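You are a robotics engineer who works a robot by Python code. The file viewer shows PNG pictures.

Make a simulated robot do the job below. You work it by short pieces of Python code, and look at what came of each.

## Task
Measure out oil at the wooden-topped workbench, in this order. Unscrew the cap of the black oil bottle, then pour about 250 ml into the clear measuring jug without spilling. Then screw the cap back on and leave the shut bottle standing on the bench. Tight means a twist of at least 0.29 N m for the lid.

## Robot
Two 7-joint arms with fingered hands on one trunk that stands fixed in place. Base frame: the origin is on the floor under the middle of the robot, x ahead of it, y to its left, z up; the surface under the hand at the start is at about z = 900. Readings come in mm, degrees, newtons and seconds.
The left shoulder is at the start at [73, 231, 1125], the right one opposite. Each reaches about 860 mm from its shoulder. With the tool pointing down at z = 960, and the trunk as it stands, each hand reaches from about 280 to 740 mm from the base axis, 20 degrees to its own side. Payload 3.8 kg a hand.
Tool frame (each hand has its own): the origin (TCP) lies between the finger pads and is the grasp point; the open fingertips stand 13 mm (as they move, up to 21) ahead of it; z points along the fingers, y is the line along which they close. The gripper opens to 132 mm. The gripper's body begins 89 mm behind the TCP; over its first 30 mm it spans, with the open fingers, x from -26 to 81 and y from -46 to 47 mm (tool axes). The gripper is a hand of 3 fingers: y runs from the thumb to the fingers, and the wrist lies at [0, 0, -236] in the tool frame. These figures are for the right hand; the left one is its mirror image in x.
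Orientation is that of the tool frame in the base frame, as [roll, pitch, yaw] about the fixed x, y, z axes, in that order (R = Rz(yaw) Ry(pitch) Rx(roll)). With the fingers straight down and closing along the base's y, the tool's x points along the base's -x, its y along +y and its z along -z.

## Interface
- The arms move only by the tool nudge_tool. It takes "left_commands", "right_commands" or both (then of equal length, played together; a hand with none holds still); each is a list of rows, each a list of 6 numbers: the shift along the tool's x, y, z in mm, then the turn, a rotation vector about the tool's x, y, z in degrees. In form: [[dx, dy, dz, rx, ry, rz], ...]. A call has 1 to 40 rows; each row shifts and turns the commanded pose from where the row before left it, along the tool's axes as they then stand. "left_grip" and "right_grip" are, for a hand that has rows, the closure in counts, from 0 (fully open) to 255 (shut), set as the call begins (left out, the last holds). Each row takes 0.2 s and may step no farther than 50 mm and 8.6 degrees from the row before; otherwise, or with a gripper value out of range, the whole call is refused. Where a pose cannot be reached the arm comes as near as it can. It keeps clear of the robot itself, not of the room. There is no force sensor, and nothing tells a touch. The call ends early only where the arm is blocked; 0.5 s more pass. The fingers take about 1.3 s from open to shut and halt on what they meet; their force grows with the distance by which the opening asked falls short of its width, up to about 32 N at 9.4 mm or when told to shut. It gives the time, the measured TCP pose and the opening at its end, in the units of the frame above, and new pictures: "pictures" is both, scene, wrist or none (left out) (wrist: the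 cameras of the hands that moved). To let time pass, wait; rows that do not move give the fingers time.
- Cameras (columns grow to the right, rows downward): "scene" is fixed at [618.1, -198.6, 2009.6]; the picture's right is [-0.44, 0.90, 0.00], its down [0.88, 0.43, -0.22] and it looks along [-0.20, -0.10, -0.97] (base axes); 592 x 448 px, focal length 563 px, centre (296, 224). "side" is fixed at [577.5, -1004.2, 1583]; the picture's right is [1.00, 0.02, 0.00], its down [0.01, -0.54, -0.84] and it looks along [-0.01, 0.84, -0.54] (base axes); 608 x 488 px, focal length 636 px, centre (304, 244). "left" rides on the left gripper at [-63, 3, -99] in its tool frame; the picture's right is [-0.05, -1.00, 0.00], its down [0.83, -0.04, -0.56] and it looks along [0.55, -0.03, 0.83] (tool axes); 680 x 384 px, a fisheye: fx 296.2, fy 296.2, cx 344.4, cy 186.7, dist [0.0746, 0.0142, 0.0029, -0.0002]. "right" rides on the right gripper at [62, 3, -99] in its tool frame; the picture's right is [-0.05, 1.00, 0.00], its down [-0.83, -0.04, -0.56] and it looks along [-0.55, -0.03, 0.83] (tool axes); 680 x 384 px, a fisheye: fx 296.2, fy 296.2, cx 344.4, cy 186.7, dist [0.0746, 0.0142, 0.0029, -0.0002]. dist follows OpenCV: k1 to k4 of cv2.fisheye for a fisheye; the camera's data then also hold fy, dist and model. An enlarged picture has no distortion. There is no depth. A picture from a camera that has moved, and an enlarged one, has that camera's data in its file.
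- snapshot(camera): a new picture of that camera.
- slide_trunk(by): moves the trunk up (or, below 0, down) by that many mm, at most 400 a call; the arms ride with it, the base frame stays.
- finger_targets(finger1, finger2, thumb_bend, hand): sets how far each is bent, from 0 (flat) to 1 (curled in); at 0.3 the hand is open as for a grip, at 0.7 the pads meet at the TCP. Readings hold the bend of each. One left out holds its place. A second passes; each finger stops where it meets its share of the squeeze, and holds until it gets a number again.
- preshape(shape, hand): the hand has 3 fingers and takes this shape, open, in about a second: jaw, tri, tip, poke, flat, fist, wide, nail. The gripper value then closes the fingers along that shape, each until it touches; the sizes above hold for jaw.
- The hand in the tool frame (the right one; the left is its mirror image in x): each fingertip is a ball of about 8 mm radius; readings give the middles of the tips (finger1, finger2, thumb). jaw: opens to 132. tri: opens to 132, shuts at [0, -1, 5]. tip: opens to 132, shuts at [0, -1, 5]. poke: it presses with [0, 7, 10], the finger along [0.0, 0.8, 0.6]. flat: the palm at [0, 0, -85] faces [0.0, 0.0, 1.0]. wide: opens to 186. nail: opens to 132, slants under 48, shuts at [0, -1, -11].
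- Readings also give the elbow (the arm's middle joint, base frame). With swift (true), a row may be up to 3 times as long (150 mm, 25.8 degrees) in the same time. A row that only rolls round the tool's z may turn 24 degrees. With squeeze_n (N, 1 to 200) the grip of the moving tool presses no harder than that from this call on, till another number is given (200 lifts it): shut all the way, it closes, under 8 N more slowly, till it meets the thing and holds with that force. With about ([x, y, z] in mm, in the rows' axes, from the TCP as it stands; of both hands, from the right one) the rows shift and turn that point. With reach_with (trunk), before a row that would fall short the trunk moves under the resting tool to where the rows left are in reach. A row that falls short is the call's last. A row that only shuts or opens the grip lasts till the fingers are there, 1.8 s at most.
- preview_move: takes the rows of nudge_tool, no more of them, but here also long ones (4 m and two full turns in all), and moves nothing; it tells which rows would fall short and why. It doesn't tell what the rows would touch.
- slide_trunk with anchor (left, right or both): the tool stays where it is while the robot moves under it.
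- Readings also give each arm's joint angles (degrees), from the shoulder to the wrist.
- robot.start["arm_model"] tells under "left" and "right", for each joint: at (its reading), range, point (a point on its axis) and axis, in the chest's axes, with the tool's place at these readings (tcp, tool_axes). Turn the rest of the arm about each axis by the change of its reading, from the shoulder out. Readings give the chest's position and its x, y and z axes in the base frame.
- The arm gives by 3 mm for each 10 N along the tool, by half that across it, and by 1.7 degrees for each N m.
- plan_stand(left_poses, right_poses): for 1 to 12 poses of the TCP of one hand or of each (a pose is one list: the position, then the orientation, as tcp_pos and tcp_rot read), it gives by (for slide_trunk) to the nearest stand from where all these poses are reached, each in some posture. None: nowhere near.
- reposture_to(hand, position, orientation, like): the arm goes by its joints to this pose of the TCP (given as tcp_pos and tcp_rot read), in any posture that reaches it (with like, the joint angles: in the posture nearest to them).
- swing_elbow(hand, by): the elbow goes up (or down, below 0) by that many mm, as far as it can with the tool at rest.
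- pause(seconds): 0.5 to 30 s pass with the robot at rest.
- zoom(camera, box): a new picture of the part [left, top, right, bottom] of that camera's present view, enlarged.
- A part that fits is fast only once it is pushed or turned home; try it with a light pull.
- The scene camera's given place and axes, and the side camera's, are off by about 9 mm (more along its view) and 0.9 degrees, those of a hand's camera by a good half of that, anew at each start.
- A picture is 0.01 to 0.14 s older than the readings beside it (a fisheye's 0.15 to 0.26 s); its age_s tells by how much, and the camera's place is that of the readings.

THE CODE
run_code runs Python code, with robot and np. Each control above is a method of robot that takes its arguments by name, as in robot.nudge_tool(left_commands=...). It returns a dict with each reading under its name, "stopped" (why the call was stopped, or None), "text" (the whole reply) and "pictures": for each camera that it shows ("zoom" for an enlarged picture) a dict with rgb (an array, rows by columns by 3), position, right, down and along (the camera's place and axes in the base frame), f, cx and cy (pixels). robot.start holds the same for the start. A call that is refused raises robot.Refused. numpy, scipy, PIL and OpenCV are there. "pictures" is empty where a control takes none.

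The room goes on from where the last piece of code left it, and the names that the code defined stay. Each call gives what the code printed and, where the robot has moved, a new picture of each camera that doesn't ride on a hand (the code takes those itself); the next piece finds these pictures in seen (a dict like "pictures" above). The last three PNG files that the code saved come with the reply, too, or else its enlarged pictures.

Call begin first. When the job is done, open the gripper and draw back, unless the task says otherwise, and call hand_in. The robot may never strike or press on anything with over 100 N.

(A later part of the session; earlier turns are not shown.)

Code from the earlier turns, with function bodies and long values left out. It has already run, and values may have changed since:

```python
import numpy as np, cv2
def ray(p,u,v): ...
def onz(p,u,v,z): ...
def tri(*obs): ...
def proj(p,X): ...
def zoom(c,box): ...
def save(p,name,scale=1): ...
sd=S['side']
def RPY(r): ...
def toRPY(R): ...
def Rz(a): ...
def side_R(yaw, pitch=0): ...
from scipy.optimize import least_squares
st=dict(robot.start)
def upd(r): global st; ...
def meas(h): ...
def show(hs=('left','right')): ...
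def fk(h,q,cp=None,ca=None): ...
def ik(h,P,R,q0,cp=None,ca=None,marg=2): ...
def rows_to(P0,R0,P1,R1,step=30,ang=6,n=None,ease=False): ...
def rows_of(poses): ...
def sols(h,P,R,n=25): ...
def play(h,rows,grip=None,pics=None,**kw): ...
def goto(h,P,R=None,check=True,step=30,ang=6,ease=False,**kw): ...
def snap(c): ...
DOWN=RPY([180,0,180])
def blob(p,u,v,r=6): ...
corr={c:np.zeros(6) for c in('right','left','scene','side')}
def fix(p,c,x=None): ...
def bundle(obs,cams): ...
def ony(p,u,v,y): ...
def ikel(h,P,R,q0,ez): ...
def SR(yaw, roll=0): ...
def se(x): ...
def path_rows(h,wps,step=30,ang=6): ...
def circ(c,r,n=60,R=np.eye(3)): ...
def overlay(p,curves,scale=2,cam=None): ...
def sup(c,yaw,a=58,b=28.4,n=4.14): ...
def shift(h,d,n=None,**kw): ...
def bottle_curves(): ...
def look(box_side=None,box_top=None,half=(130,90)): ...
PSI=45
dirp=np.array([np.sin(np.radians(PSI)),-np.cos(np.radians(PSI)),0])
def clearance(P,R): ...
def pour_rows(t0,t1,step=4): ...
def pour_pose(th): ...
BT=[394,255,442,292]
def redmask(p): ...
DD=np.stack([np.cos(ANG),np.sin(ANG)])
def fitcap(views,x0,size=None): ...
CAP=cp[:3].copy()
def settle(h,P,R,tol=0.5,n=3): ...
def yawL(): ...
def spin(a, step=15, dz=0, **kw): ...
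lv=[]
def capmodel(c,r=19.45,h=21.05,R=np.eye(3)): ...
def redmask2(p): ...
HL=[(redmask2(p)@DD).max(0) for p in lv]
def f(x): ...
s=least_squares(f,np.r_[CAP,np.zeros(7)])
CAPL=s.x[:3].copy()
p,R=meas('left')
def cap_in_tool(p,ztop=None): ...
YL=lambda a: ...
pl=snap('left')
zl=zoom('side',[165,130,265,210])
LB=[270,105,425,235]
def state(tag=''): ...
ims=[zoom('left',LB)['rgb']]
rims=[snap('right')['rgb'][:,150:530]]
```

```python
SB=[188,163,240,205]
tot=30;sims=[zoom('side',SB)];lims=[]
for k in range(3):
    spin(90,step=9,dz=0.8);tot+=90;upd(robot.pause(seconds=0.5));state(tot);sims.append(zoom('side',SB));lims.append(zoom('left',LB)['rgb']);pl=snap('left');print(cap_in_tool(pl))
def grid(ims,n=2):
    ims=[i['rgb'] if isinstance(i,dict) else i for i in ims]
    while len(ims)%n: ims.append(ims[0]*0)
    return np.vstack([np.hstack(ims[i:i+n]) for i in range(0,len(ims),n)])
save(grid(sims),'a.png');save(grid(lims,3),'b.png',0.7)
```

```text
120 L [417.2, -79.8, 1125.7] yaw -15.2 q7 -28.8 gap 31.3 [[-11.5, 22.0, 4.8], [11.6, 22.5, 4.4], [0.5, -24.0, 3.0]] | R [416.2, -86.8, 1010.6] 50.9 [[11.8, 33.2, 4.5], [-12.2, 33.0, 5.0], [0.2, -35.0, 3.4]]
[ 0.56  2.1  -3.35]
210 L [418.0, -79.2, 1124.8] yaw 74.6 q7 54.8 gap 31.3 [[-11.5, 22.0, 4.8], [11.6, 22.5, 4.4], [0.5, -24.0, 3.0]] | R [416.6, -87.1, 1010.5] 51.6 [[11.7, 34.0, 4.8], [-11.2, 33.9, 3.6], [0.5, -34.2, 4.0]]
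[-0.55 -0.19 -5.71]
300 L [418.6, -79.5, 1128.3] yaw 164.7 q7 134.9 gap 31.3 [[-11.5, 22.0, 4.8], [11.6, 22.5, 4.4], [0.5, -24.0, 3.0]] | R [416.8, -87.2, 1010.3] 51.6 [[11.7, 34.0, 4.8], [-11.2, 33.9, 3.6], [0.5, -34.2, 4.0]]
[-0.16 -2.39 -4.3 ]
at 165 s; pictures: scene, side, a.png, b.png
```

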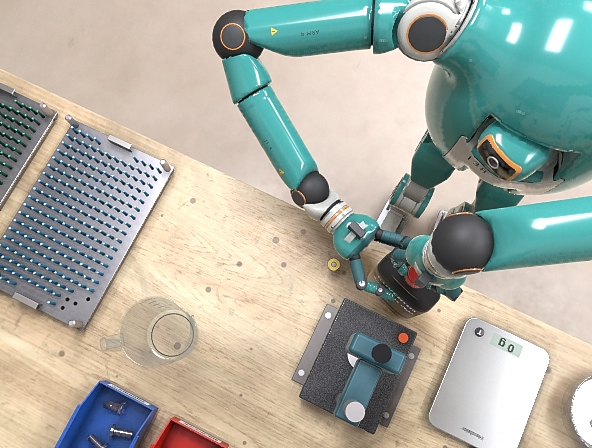

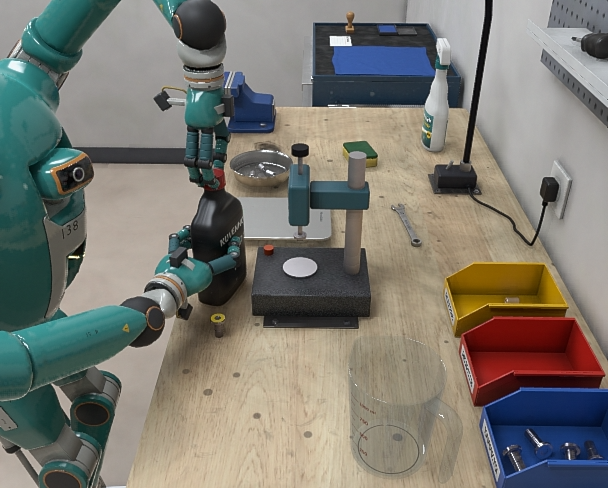

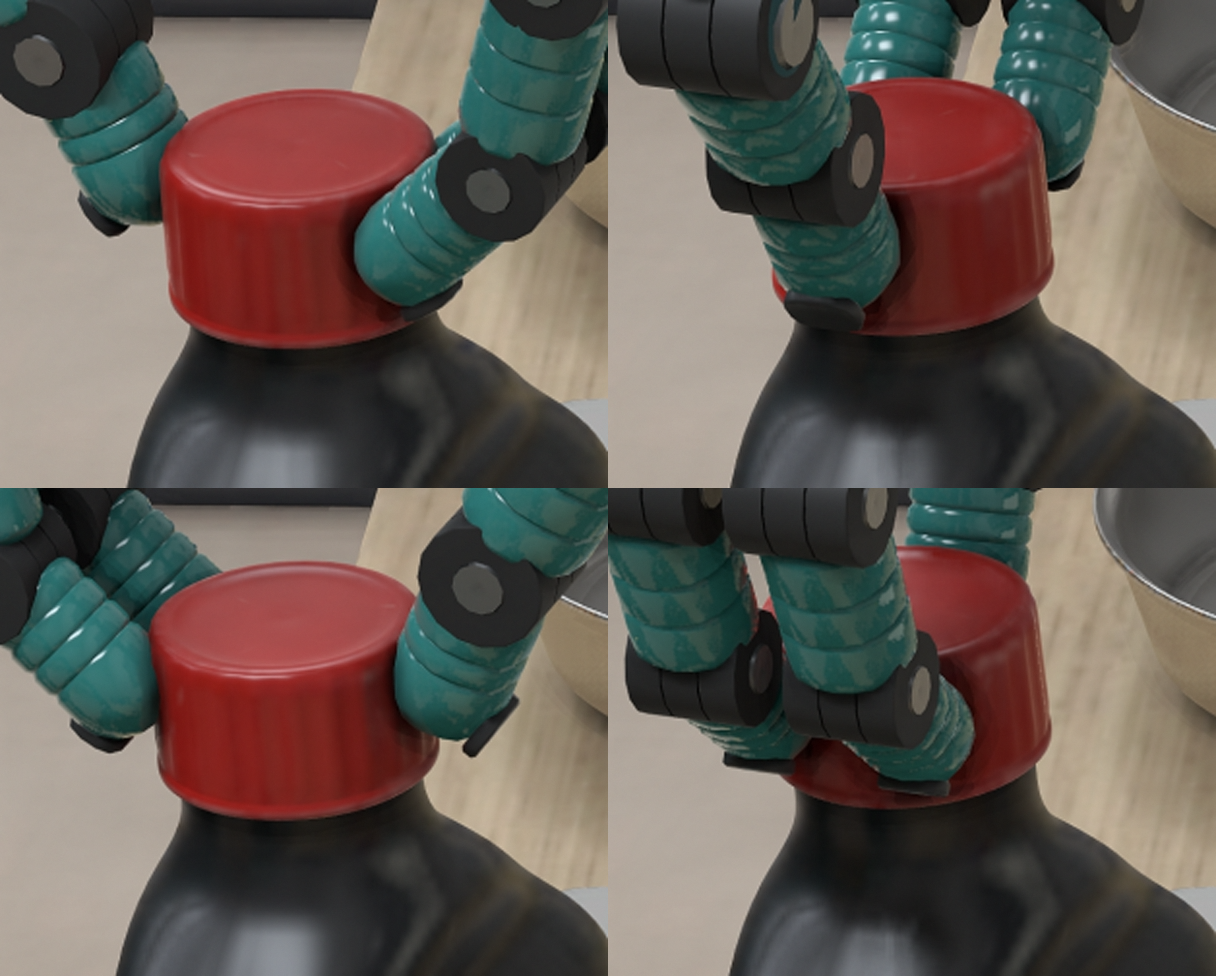

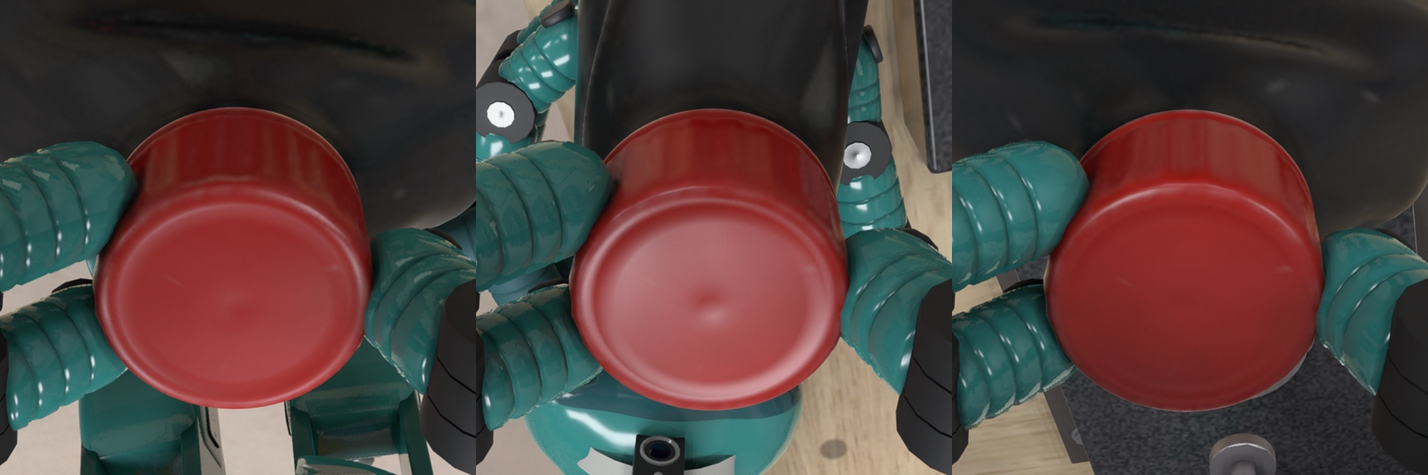

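```python
SB2=[178,163,258,227]
a=zoom('side',SB2)
play('left',[[0,0,-1,0,0,0]]*3);upd(robot.pause(seconds=0.5));state('pull')
b=zoom('side',SB2)
def flow(a,b,box):
    x0,y0,x1,y1=box;A=cv2.cvtColor(a['rgb'],cv2.COLOR_RGB2GRAY).astype(np.float32);B=cv2.cvtColor(b['rgb'],cv2.COLOR_RGB2GRAY).astype(np.float32)
    m=40;X0,Y0=max(x0-m,0),max(y0-m,0);r=cv2.matchTemplate(B[Y0:y1+m,X0:x1+m],A[y0:y1,x0:x1],cv2.TM_CCOEFF_NORMED);_,mx,_,l=cv2.minMaxLoc(r)
    return l[0]+X0-x0,l[1]+Y0-y0,round(mx,2)
print('cap',flow(a,b,(230,50,350,180)),'bottle',flow(a,b,(90,280,500,440)))
save(grid([a,b]),'a.png')
```

```text
pull L [418.4, -78.9, 1130.4] yaw 164.7 q7 134.8 gap 31.3 [[-11.5, 22.0, 4.8], [11.6, 22.5, 4.4], [0.5, -24.0, 3.0]] | R [417.5, -86.3, 1010.5] 51.6 [[11.7, 34.0, 4.8], [-11.2, 33.9, 3.6], [0.5, -34.2, 4.0]]
cap (-1, -7, 0.97) bottle (2, 1, 1.0)
at 166 s; pictures: scene, side, a.png
```

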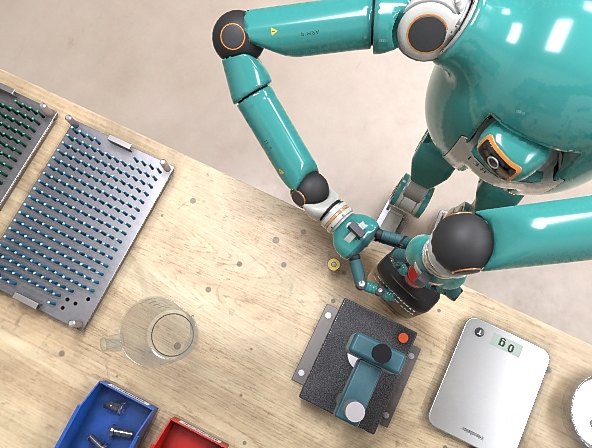

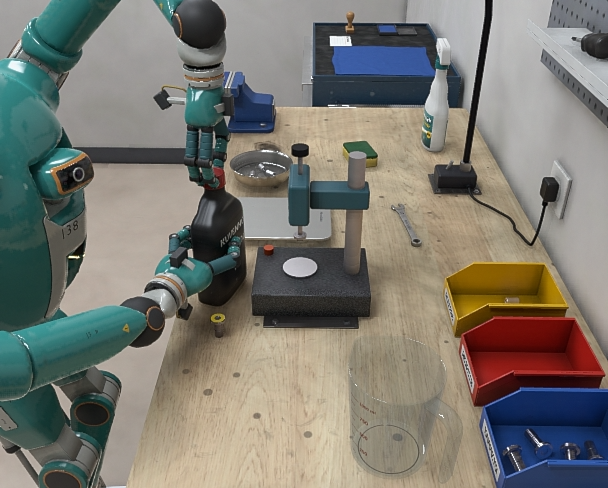

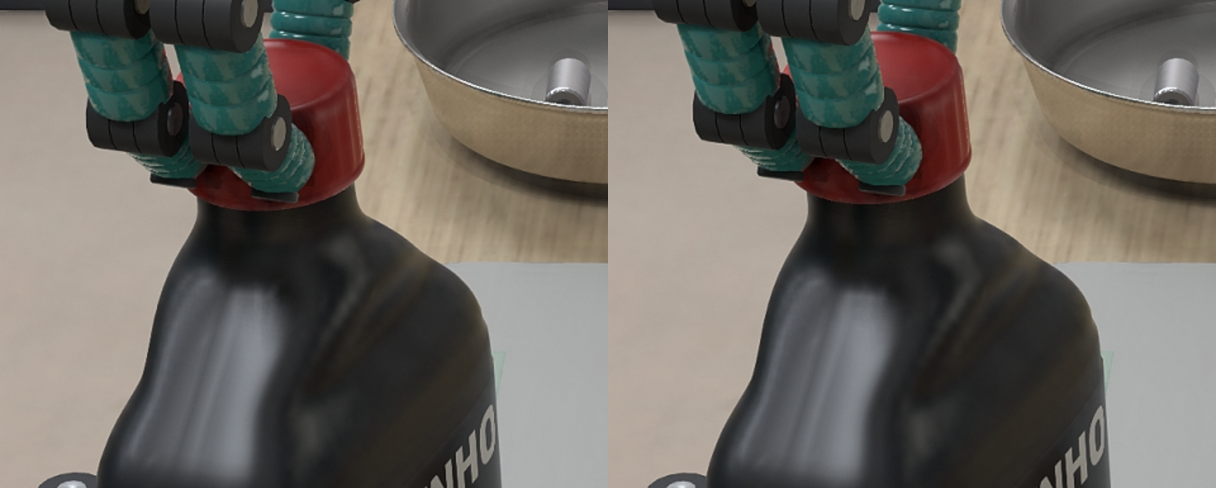

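```python
OFF=meas('left');RW=meas('right')
ims=[]
for d in (4,6,10,25):
    play('left',[[0,0,-d/4,0,0,0]]*4);upd(robot.pause(seconds=0.5));state(d);c=zoom('side',SB2);ims.append(c)
    fl=flow(b,c,(90,280,500,440));print('bottle',fl)
    if abs(fl[1])>6: break
save(grid(ims),'a.png');save(zoom('left',LB),'b.png')
```

```text
4 L [418.5, -78.9, 1134.4] yaw 164.7 q7 134.6 gap 31.3 [[-11.5, 22.0, 4.8], [11.6, 22.5, 4.4], [0.5, -24.0, 3.0]] | R [417.5, -86.3, 1010.5] 51.6 [[11.7, 34.0, 4.8], [-11.2, 33.9, 3.6], [0.5, -34.2, 4.0]]
bottle (0, 0, 1.0)
6 L [418.6, -81.5, 1141.1] yaw 164.7 q7 134.4 gap 31.3 [[-11.5, 22.0, 4.8], [11.6, 22.5, 4.4], [0.5, -24.0, 3.0]] | R [417.5, -86.3, 1010.4] 51.6 [[11.7, 34.0, 4.8], [-11.2, 33.9, 3.6], [0.5, -34.2, 4.0]]
bottle (1, -1, 1.0)
10 L [419.8, -78.7, 1151.4] yaw 164.7 q7 134.0 gap 31.3 [[-11.5, 22.0, 4.8], [11.6, 22.5, 4.4], [0.5, -24.0, 3.0]] | R [417.5, -86.3, 1010.4] 51.6 [[11.7, 34.0, 4.8], [-11.2, 33.9, 3.6], [0.5, -34.2, 4.0]]
bottle (1, -1, 0.99)
25 L [417.4, -79.1, 1176.6] yaw 164.7 q7 133.1 gap 31.3 [[-11.5, 22.0, 4.8], [11.6, 22.5, 4.4], [0.5, -24.0, 3.0]] | R [417.5, -86.3, 1010.4] 51.6 [[11.7, 34.0, 4.8], [-11.2, 33.9, 3.6], [0.5, -34.2, 4.0]]
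bottle (1, -1, 0.99)
at 173 s; pictures: scene, side, a.png, b.png
```

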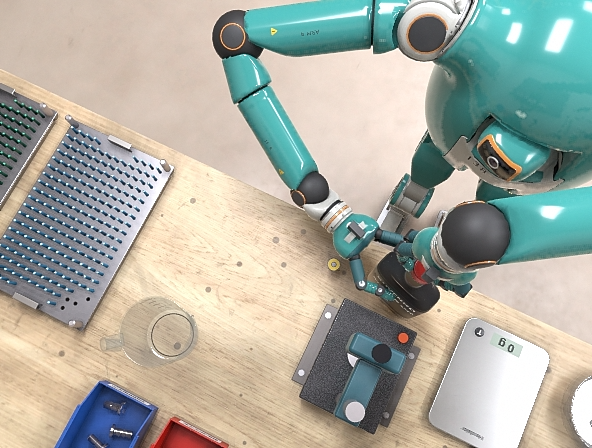

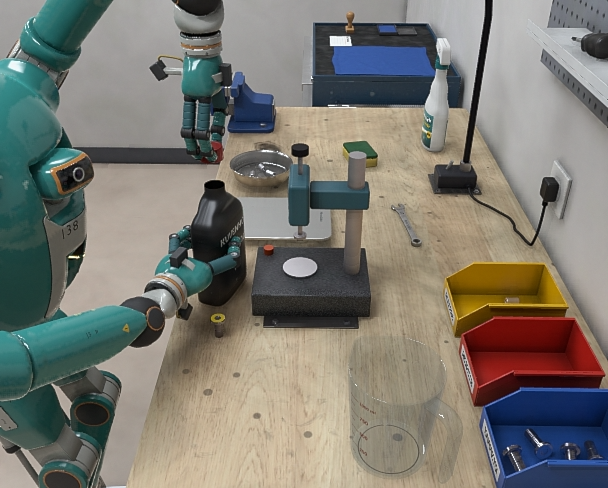

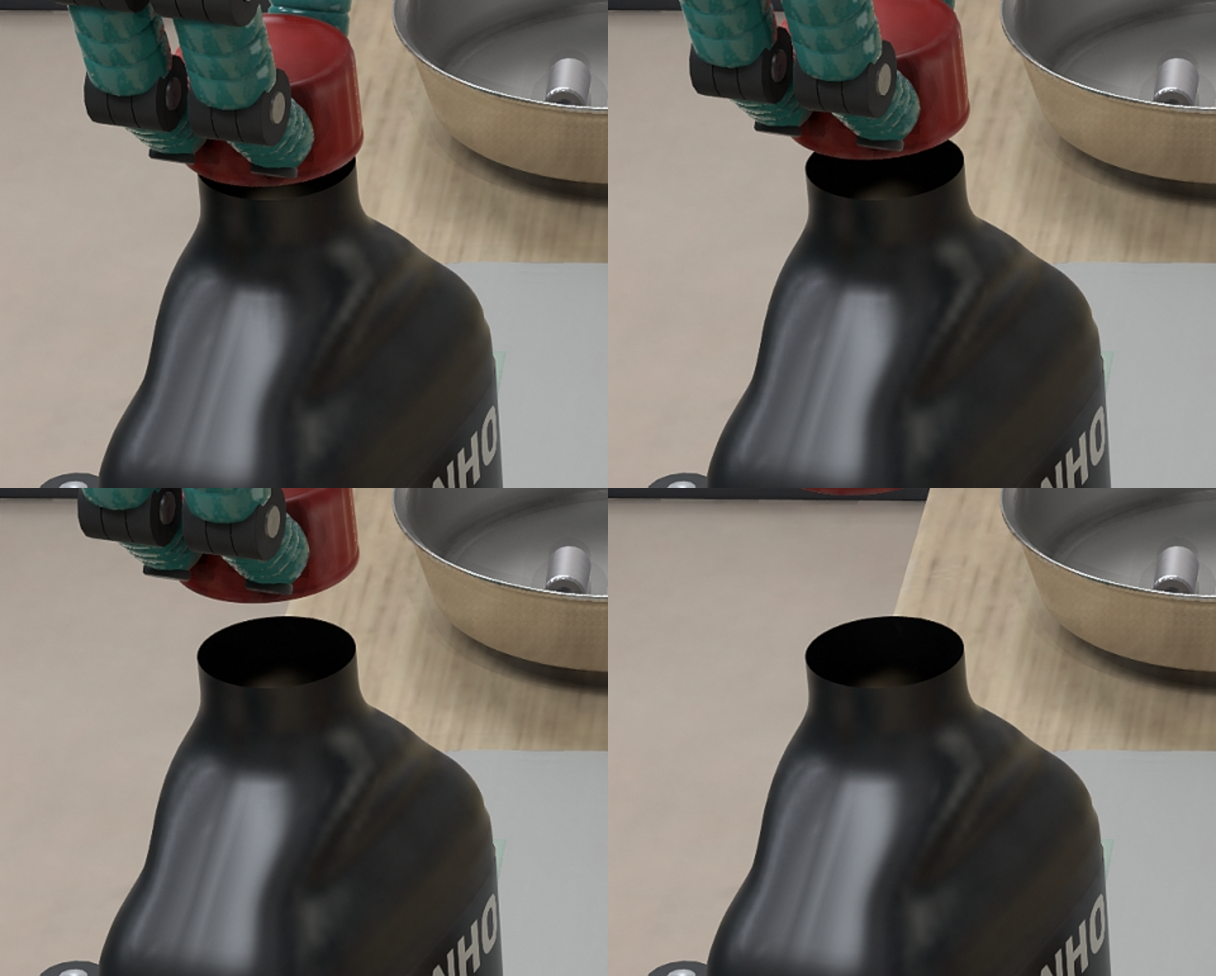

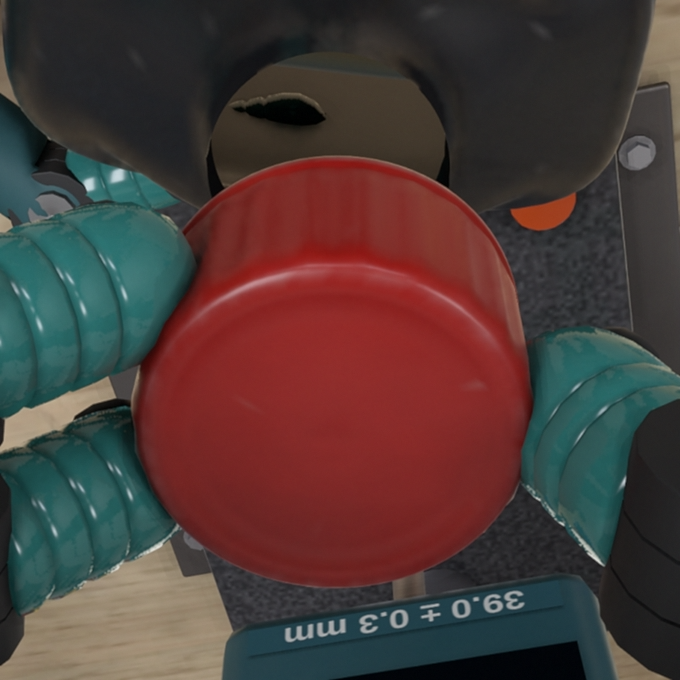

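```python
capref=zoom('left',LB)
shift('left',(-20,130,50),n=10);upd(robot.pause(seconds=0.5));show()
m_side=zoom('side',SB);m_top=zoom('scene',BT);ref_side=zoom('side',SB2);ref_top=zoom('scene',[370,240,460,320])
save(m_side,'a.png');save(m_top,'b.png');pr0=snap('right')
```

```text
t 175.9 stopped None chest [-5.8, -0.1, 1173.5] [0.9838, 0.0, -0.1795]
left [396.7, 51.3, 1225.6] [-179.8, -0.2, -15.3] gap 31.3 bend [0.62, 0.62, 0.6] 
   q [154.4, 47.5, -113.4, 89.2, -35.7, 84.8, 130.8] elbow [213.4, 287.3, 1463.8]
right [417.5, -86.3, 1010.4] [-28.5, 89.6, 41.2] gap 51.6 bend [0.55, 0.55, 0.55] 
   q [48.9, 77.6, -65.3, 121.6, 38.3, 23.3, -62.5] elbow [169.6, -526.9, 1119.3]
at 176 s; pictures: scene, side, a.png, b.png
```

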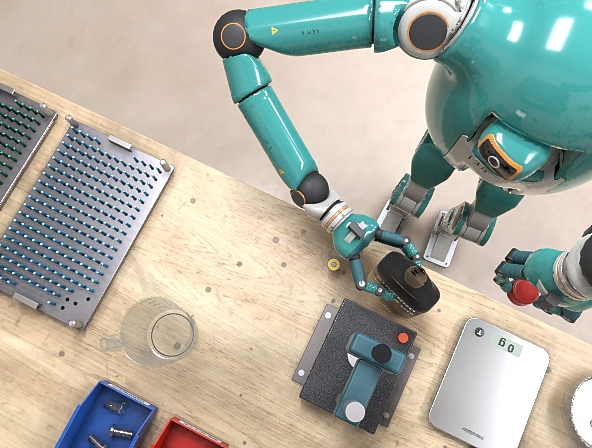

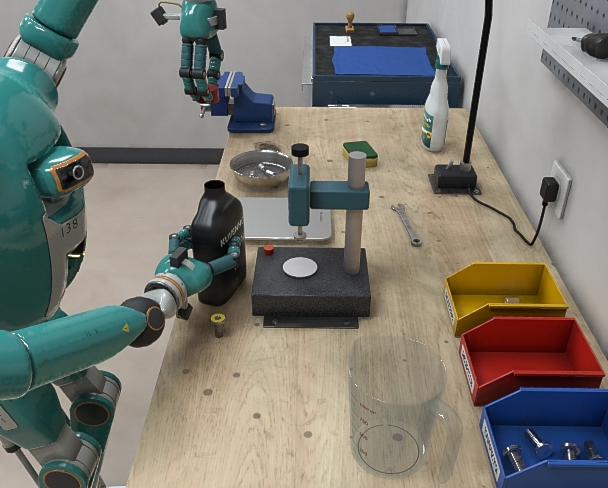

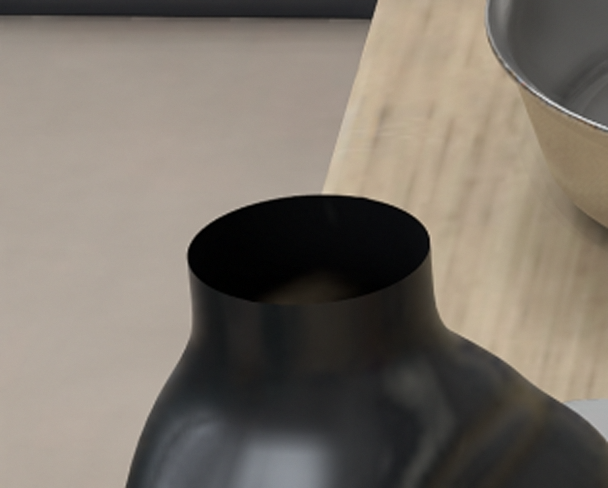

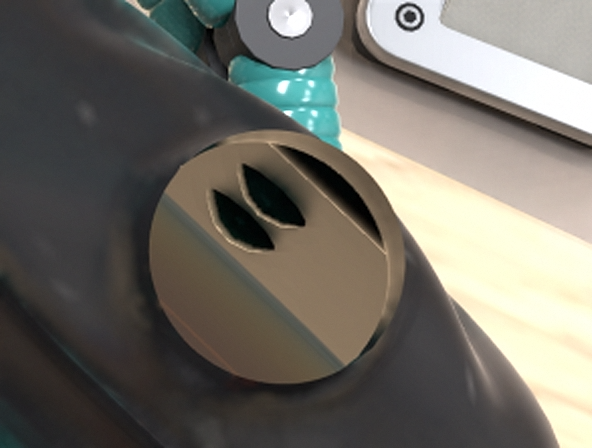

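```python
ms,mt=fix(m_side,'side'),fix(m_top,'scene')
MOUTH,e=tri((ms,309.5,249),(mt,277,256));print('mouth',MOUTH,e,'r',np.linalg.norm(onz(mt,149,256,MOUTH[2])-onz(mt,405,256,MOUTH[2]))/2)
p,R=meas('right');print('mouth in tool',R.T@(MOUTH-p))
n=R[:,1]
def onplane(q,u,v,P,n):
    o,d=ray(q,u,v);return o+d*((P-o)@n)/(d@n)
for w in (25.5,27):
    print(w,[onplane(mt,u,v,MOUTH+w*n,n).round(1) for u,v in[(272,195),(241,221),(175,208),(250,280),(335,365)]])
zj0=zoom('side',[340,385,450,480]);save(zj0,'a.png',2)
```

```text
mouth [ 421.76  -83.69 1104.95] [0.2, 0.2] r 16.86654484438195
mouth in tool [-94.52  -3.41   4.51]
25.5 [array([ 397.1,  -77.6, 1029.2]), array([ 397.3,  -77.2, 1006. ]), array([394.8, -84.1, 983.9]), array([400.1, -69.8, 984.3]), array([406.2, -53.3, 983.2])]
27 [array([ 395.8,  -76.9, 1023.5]), array([ 396. ,  -76.5, 1000.1]), array([393.5, -83.4, 977.9]), array([398.8, -69.1, 978.3]), array([405. , -52.5, 977.2])]
at 176 s; pictures: a.png
```

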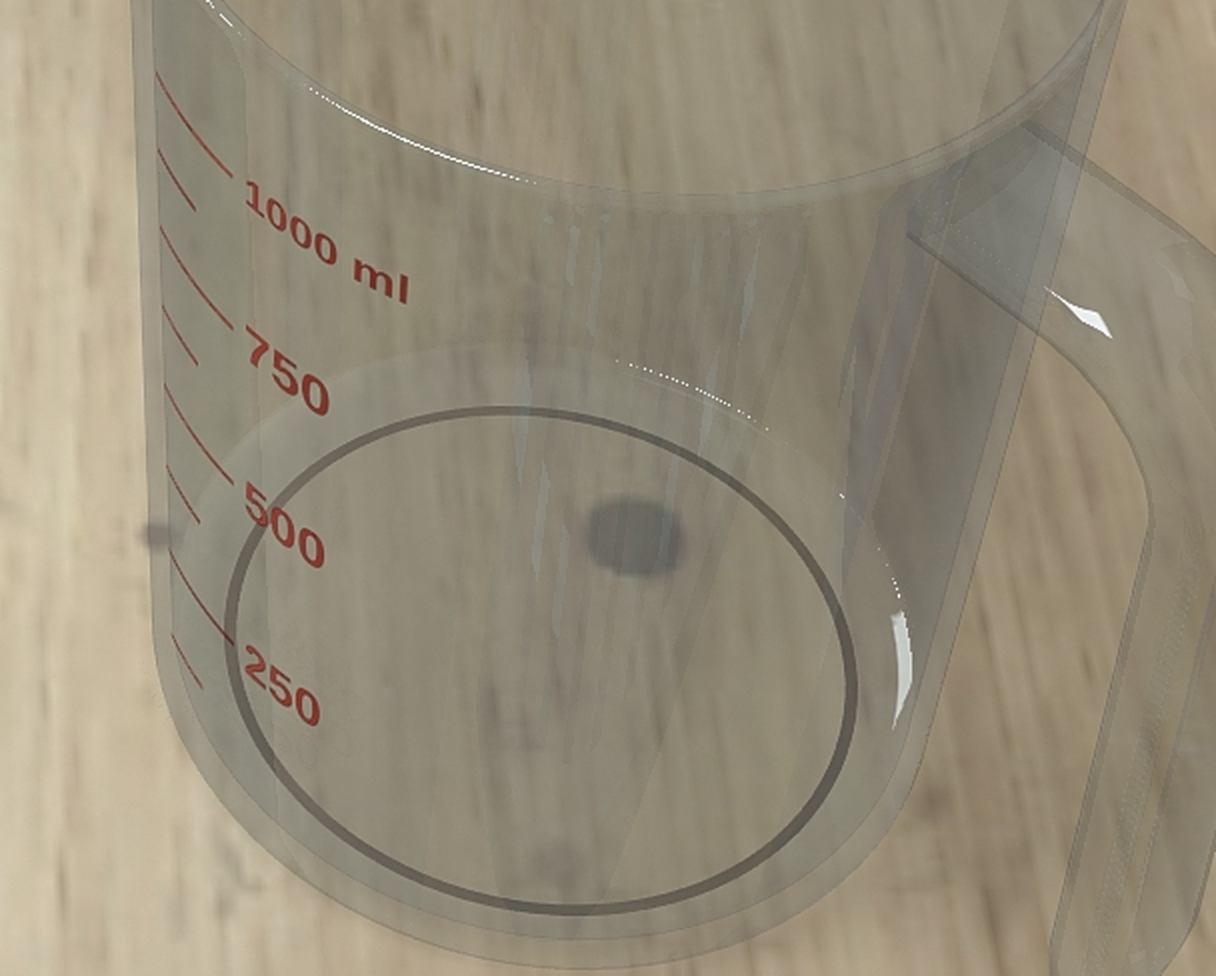

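```python
jz=fix(zj0,'side')
def raycone(q,u,v,c,r0,k,near=True):
    o,d=ray(q,u,v);t=np.linspace(700,1000,6001);X=o+t[:,None]*d
    g=np.hypot(X[:,0]-c[0],X[:,1]-c[1])-(r0+k*(X[:,2]-900))
    i=np.where(np.diff(np.sign(g))!=0)[0]
    return (X[i[0 if near else -1]] if len(i) else None),g.min()
ringpts=np.array([(231,630),(520,411),(850,690),(580,909),(300,483),(750,498),(750,862),(330,820)])/2
outer=np.array([(133,0),(143,330),(153,620),(1125,0),(1022,380),(925,740)])/2
inner=np.array([(155,70),(165,385),(173,640),(1095,20),(1000,385),(915,700)])/2
W=np.array([onz(jz,u,v,897.5) for u,v in ringpts]);s=least_squares(lambda x:np.hypot(*(W[:,:2]-x[:2]).T)-x[2],[682,-436,40]);print('ring',s.x,s.fun)
cy=s.x[1]
so=least_squares(lambda x:[raycone(jz,u,v,(x[0],cy),x[1],x[2])[1] for u,v in outer],[682,53,.04],diff_step=1e-3);print('outer',so.x,so.fun)
si=least_squares(lambda x:[raycone(jz,u,v,(x[0],cy),x[1],x[2])[1] for u,v in inner],[682,50,.04],diff_step=1e-3);print('inner',si.x,si.fun)
JCc=(so.x[0],cy)
marks={1000:(232,177),875:(195,210),750:(232,328),625:(197,364),500:(232,483),375:(199,522),250:(233,643),125:(202,688)}
mz={k:raycone(jz,u/2,v/2,JCc,so.x[1],so.x[2])[0][2] for k,(u,v) in marks.items()};print({k:round(v,1) for k,v in mz.items()})
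V=np.array(sorted(mz));Z=np.array([mz[k] for k in V]);pf=np.polyfit(Z,V,2);print(np.polyval(pf,Z)-V,'zero at',np.roots(pf),'area',np.polyval(np.polyder(pf),[915,930])*1000)
rin=lambda z:si.x[1]+si.x[2]*(z-900)
print('inner area',np.pi*rin(915)**2,np.pi*rin(930)**2)
save(overlay(zj0,[circ((*JCc,mz[k]),so.x[1]+so.x[2]*(mz[k]-900),120) for k in (125,250,1000)]+[circ((*JCc,1040),so.x[1]+so.x[2]*140,120)],2,'side'),'a.png')
```

```text
ring [ 681.28 -435.93   39.47] [ 0.11  0.04  0.03  0.01  0.02 -0.14  0.11 -0.19]
outer [681.28  49.55   0.07] [-0.23  0.06  0.17  0.18 -0.02 -0.16]
inner [681.27  47.13   0.07] [-0.1   0.    0.1   0.02  0.12 -0.14]
{1000: np.float64(1017.3), 875: np.float64(1004.2), 750: np.float64(991.2), 625: np.float64(977.2), 500: np.float64(963.2), 375: np.float64(948.2), 250: np.float64(933.3), 125: np.float64(916.7)}
[-1.32  2.55 -1.11  0.96 -1.56  0.84 -1.23  0.87] zero at [900.04 255.19] area [7553.62 7889.45]
inner area 7274.004267321148 7575.38468730451
at 176 s; pictures: a.png
```

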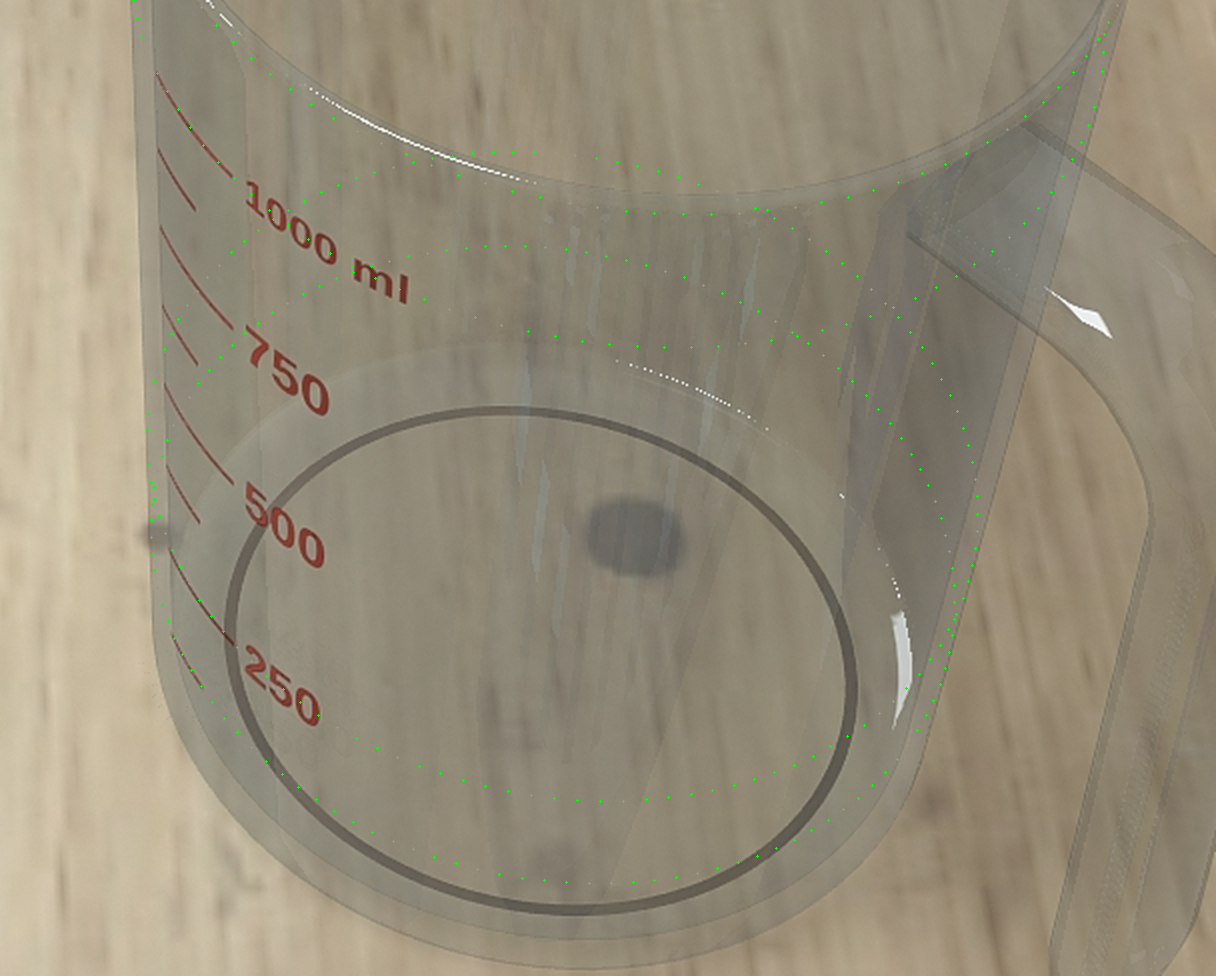

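```python
lipT=np.array([-95.,-18,4.3]);JC=np.array([681.3,-436,1040.])
mp=[]
for s_,a,b in [(0,17,17),(10,17,17),(18,23,22),(28,36,25),(40,50,27),(50,57,28.5)]+[(s,58,28.5) for s in range(58,211,8)]:
    q=sup((0,0,0),0,a,b,2 if s_<20 else 4.1);mp+=list(np.stack([np.full(len(q),-95.+s_),q[:,1]-1,q[:,0]+4],1))
mp=np.array(mp)
def pour_pose(th):
    R=SR(PSI,th)
    back=np.interp(th,[0,15,30,40,60,72,110],[135,80,32,22,16,9,9])
    z=np.interp(th,[0,15,30,40,50,60,70,80,90,100],[1191,1191,1184,1170,1147,1120,1099,1085,1078,1076])
    return JC*[1,1,0]-back*dirp+[0,0,z]-R@lipT,R
for th in range(0,101,10):
    P,R=pour_pose(th);print(th,P.round(0),np.round(clearance(P-[0,0,5],R),0))
p,R=meas('right')
goto('right',p+[0,0,70],SR(70),step=8,ang=3,ease=True)
goto('right',(450,-210,1092),SR(66),step=12,ang=3,ease=True)
goto('right',*pour_pose(0),step=12,ang=3,ease=True)
upd(robot.pause(seconds=0.5));settle('right',*pour_pose(0),tol=1,n=1)
print(robot.preview_move(right_commands=pour_rows(0,100,3))['text'])
play('right',pour_rows(0,60,2.5));upd(robot.pause(seconds=0.5));show();print(pour_pose(60)[0],st['right_fingertips'])
PB=[320,250,480,488]
save(zoom('side',PB),'a.png',1.5);save(zoom('scene',[90,255,270,390]),'b.png',1.5)
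```

```text
0 [ 570. -331. 1096.] [54. 59.]
10 [ 585. -345. 1101.] [42. 46.]
20 [ 598. -359. 1106.] [32. 37.]
30 [ 611. -372. 1111.] [26. 30.]
40 [ 610. -371. 1109.] [33. 24.]
50 [ 605. -366. 1100.] [34. 17.]
60 [ 602. -363. 1088.] [27. 16.]
70 [ 604. -364. 1083.] [19. 19.]
80 [ 604. -364. 1086.] [17. 24.]
90 [ 605. -366. 1096.] [22. 31.]
100 [ 608. -369. 1110.] [28. 40.]
right at [ 417.4  -87.  1078.7] err [-0.1 -0.7 -1.7] [ 0.  -0.1  0.1] q [55.3, 84.2, -62.1, 127.6, 40.1, 19.6, -54.3]
right at [ 451.3 -210.  1091.3] err [ 1.3  0.  -0.7] [-0.3  0.3  0.2] q [55.0, 97.5, -65.4, 115.3, 32.0, 40.0, -39.9]
right at [ 567.2 -331.5 1096.6] err [-2.9 -0.6  0.6] [-0.1  0.3  0.3] q [56.4, 94.0, -65.6, 96.2, 40.0, 35.9, -40.2]
right at [ 570.7 -331.3 1097.1] err [ 0.6 -0.4  1.1] [ 0.1 -0.2 -0.4] q [56.0, 93.4, -65.2, 95.9, 40.8, 35.5, -41.3]
every row is in reach
right fingertips at the last pose, as now bent (base frame): [[608.0, -361.0, 1146.0], [624.0, -378.0, 1141.0], [608.0, -361.0, 1077.0]]
t 194.5 stopped None chest [-6.8, 0.8, 1174.2] [0.9845, 0.0, -0.1754]
left [397.0, 51.1, 1225.5] [-179.8, -0.2, -15.3] gap 31.1 bend [0.62, 0.62, 0.6] 
   q [154.0, 47.3, -113.5, 89.1, -35.7, 84.7, 130.7] elbow [213.0, 287.6, 1461.6]
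right [603.2, -363.5, 1088.4] [89.9, 30.1, 134.5] gap 51.7 bend [0.55, 0.54, 0.54] 
   q [66.2, 89.0, -77.3, 83.0, 38.1, 42.8, 23.8] elbow [157.2, -536.1, 1200.7]
[ 602.41 -363.19 1088.09] [[12.4, 34.7, 5.0], [-12.4, 33.9, 3.5], [0.5, -34.2, 4.0]]
at 195 s; pictures: scene, side, a.png, b.png
```

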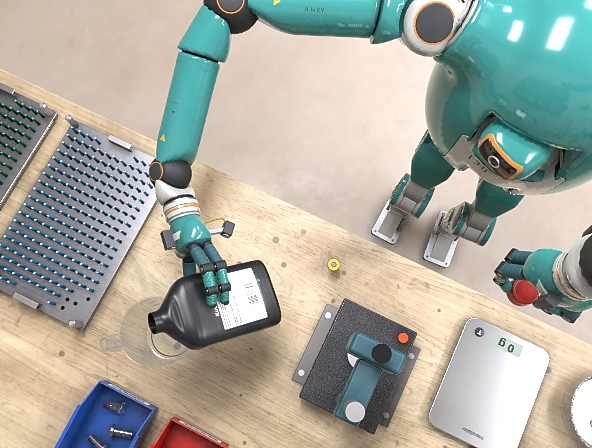

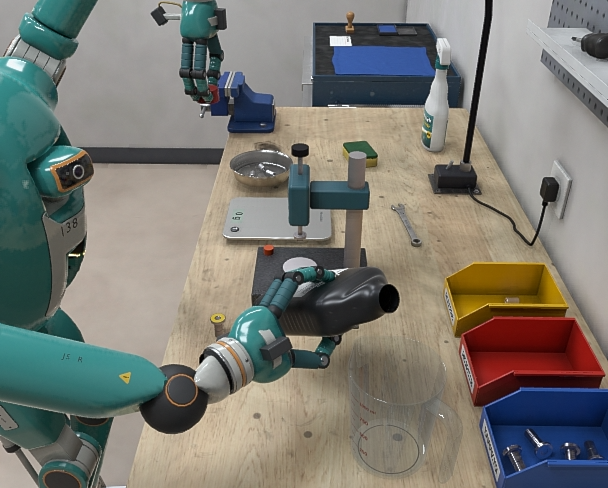

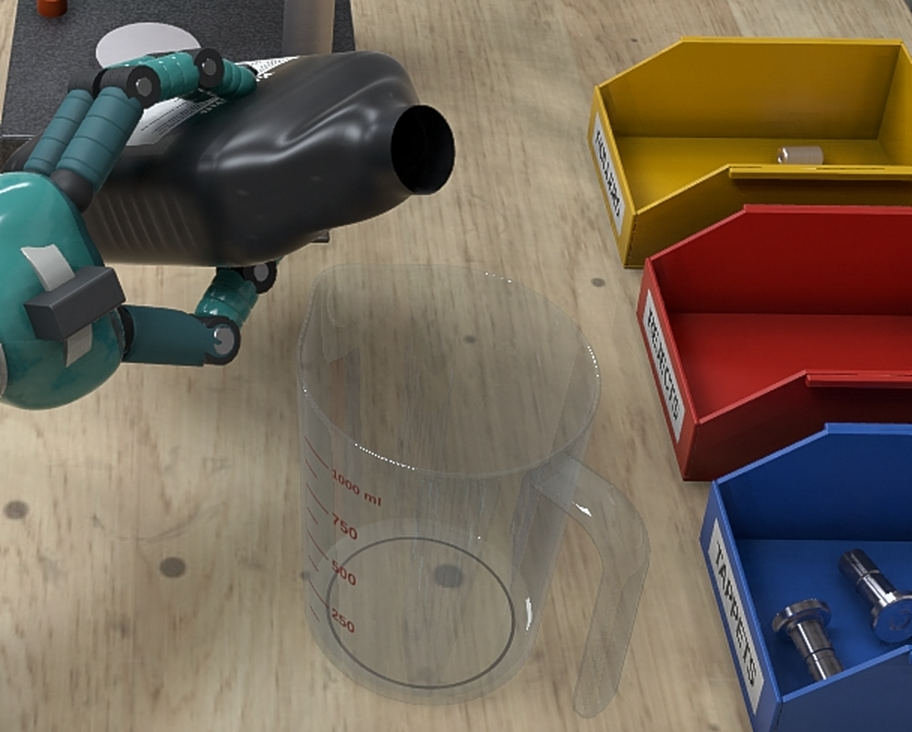

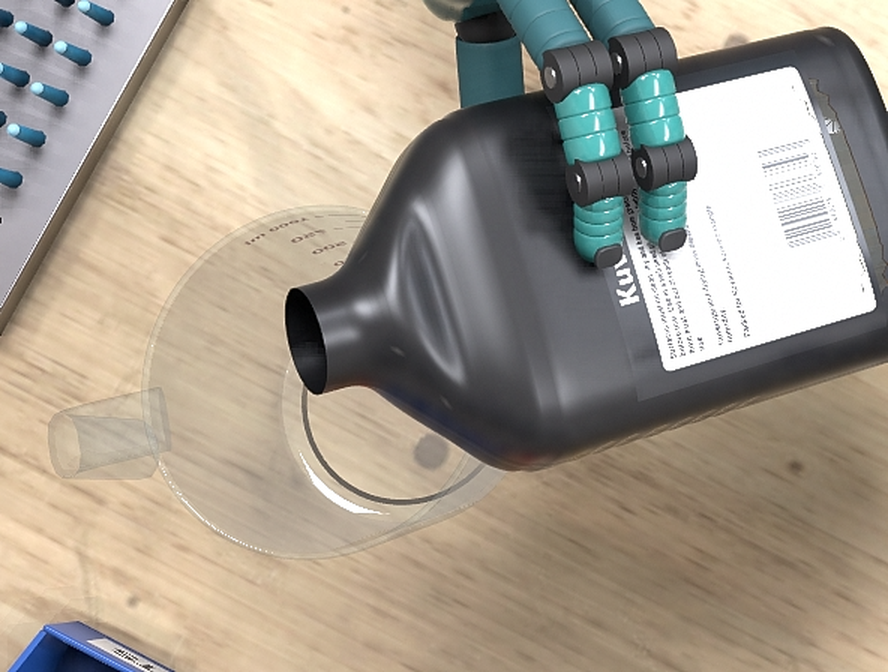

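```python
a=zoom('side',PB);b=zoom('scene',[90,255,270,390])
M,e=tri((fix(a,'side'),423/1.5,150/1.5),(fix(b,'scene'),307/1.5,340/1.5));p,R=meas('right');print('mouth',M,e,'model',p+R@[-95,-1,4.3],'lip',M-17*R[:,1])
JB=[340,385,450,480]
def jugdiff(z):
    d=cv2.GaussianBlur(z['rgb'].astype(np.float32),(0,0),2);r=d[...,0]+d[...,1];ch=(r/2-d[...,2])/(r/2+1)
    return ch
TH=60;base=jugdiff(zoom('side',JB));ims=[]
def tilt(t,step=1):
    global TH
    play('right',pour_rows(TH,t,step));TH=t
for t in (65,69,72,74,76,78,79,80,81,82):
    tilt(t);upd(robot.pause(seconds=1));z=zoom('side',JB);n=int((np.abs(jugdiff(z)-base)[:,90:470]>0.1).sum());print(t,st['right_tcp_rot'],st['time_s'],n)
    if n>150: break
save(z,'a.png');save(zoom('side',PB),'b.png',1.5);save(zoom('scene',[90,255,270,390]),'c.png')
```

```text
mouth [ 666.22 -421.29 1134.54] [0.3, 0.3] model [ 664.22 -419.46 1135.18] lip [ 672.22 -427.35 1119.83]
65 [89.7, 25.0, 134.3] 196.8 0
69 [89.9, 20.9, 134.6] 199.2 0
72 [89.5, 17.9, 134.4] 201.1 0
74 [89.8, 16.1, 134.5] 202.8 0
76 [89.6, 13.8, 134.5] 204.5 0
78 [89.8, 12.0, 134.5] 206.2 0
79 [89.5, 11.3, 134.4] 207.5 0
80 [89.6, 9.8, 134.5] 209.3 0
81 [90.0, 9.1, 134.5] 211.8 0
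82 [89.5, 8.0, 134.4] 214.4 0
at 217 s; pictures: scene, side, a.png, b.png, c.png
```

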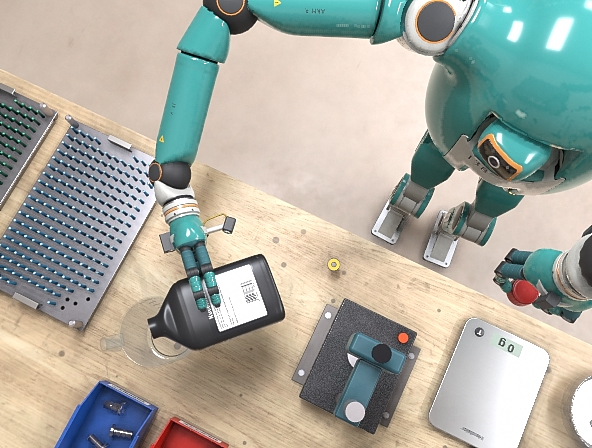

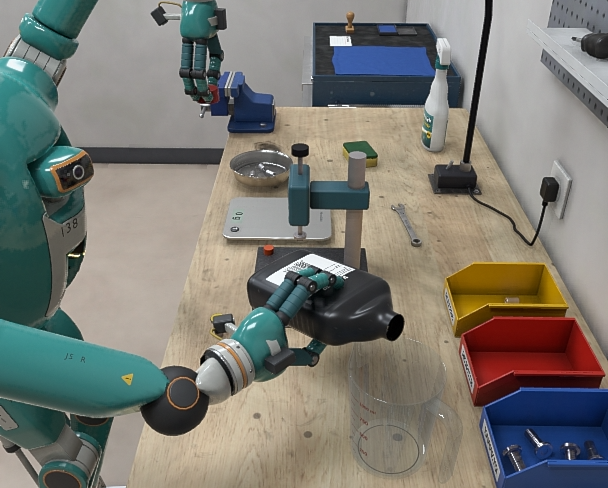

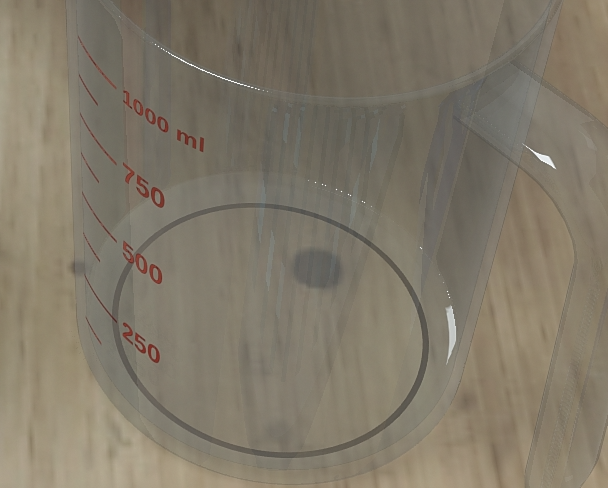

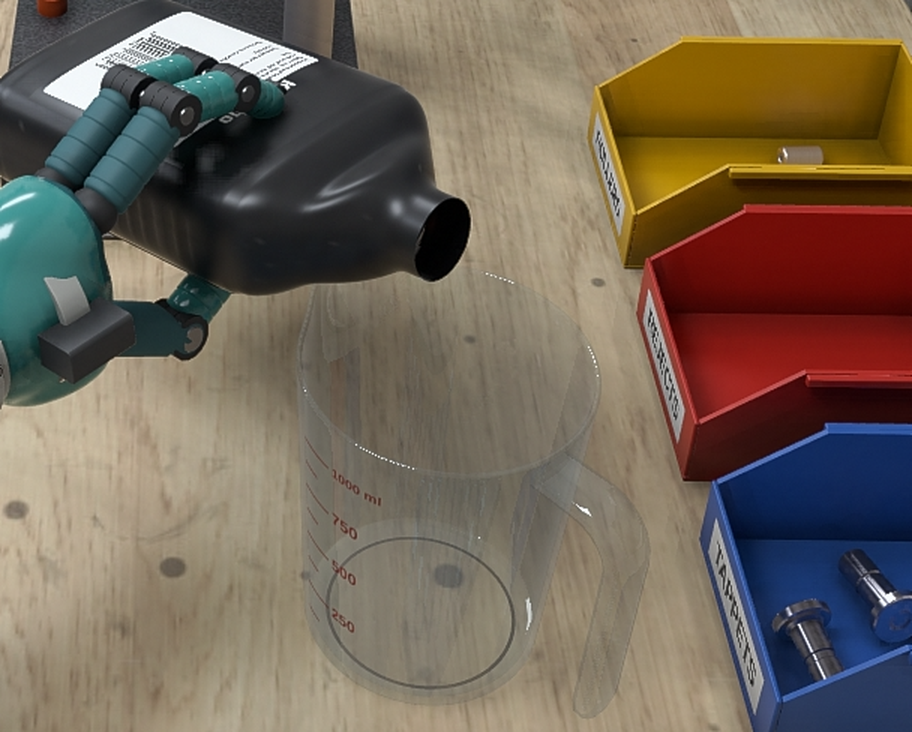

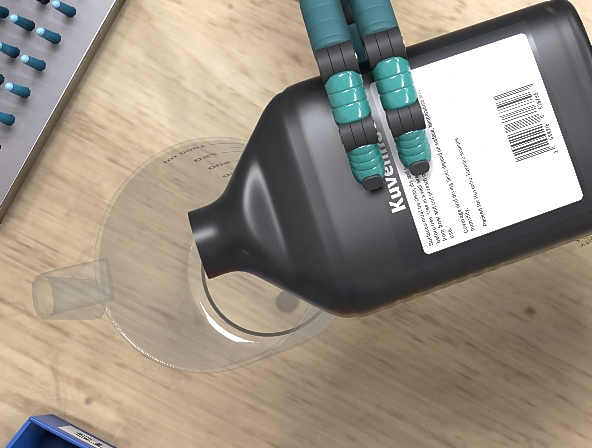

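```python
def changed(z):
    d=np.abs(cv2.GaussianBlur(z['rgb'].astype(np.float32),(0,0),2)-BASE).max(2)
    return int((np.abs(jugdiff(z)-base)[:,90:470]>0.08).sum()),int((d[:,90:470]>20).sum())
z=zoom('side',JB);base=jugdiff(z);BASE=cv2.GaussianBlur(z['rgb'].astype(np.float32),(0,0),2);EMPTY=z
for t in (83,84,85,86):
    tilt(t);upd(robot.pause(seconds=1));z=zoom('side',JB);n=changed(z);print(t,st['right_tcp_rot'],st['time_s'],n)
    if max(n)>150: break
save(z,'a.png');save(zoom('side',PB),'b.png',1.5);save(zoom('scene',[90,255,270,390]),'c.png')
```

```text
83 [89.9, 7.2, 134.4] 223.2 (0, 0)
84 [89.8, 5.8, 134.4] 225.7 (0, 0)
85 [89.6, 5.0, 134.4] 228.2 (0, 0)
86 [89.5, 3.9, 134.3] 230.8 (0, 0)
at 233 s; pictures: scene, side, a.png, b.png, c.png
```

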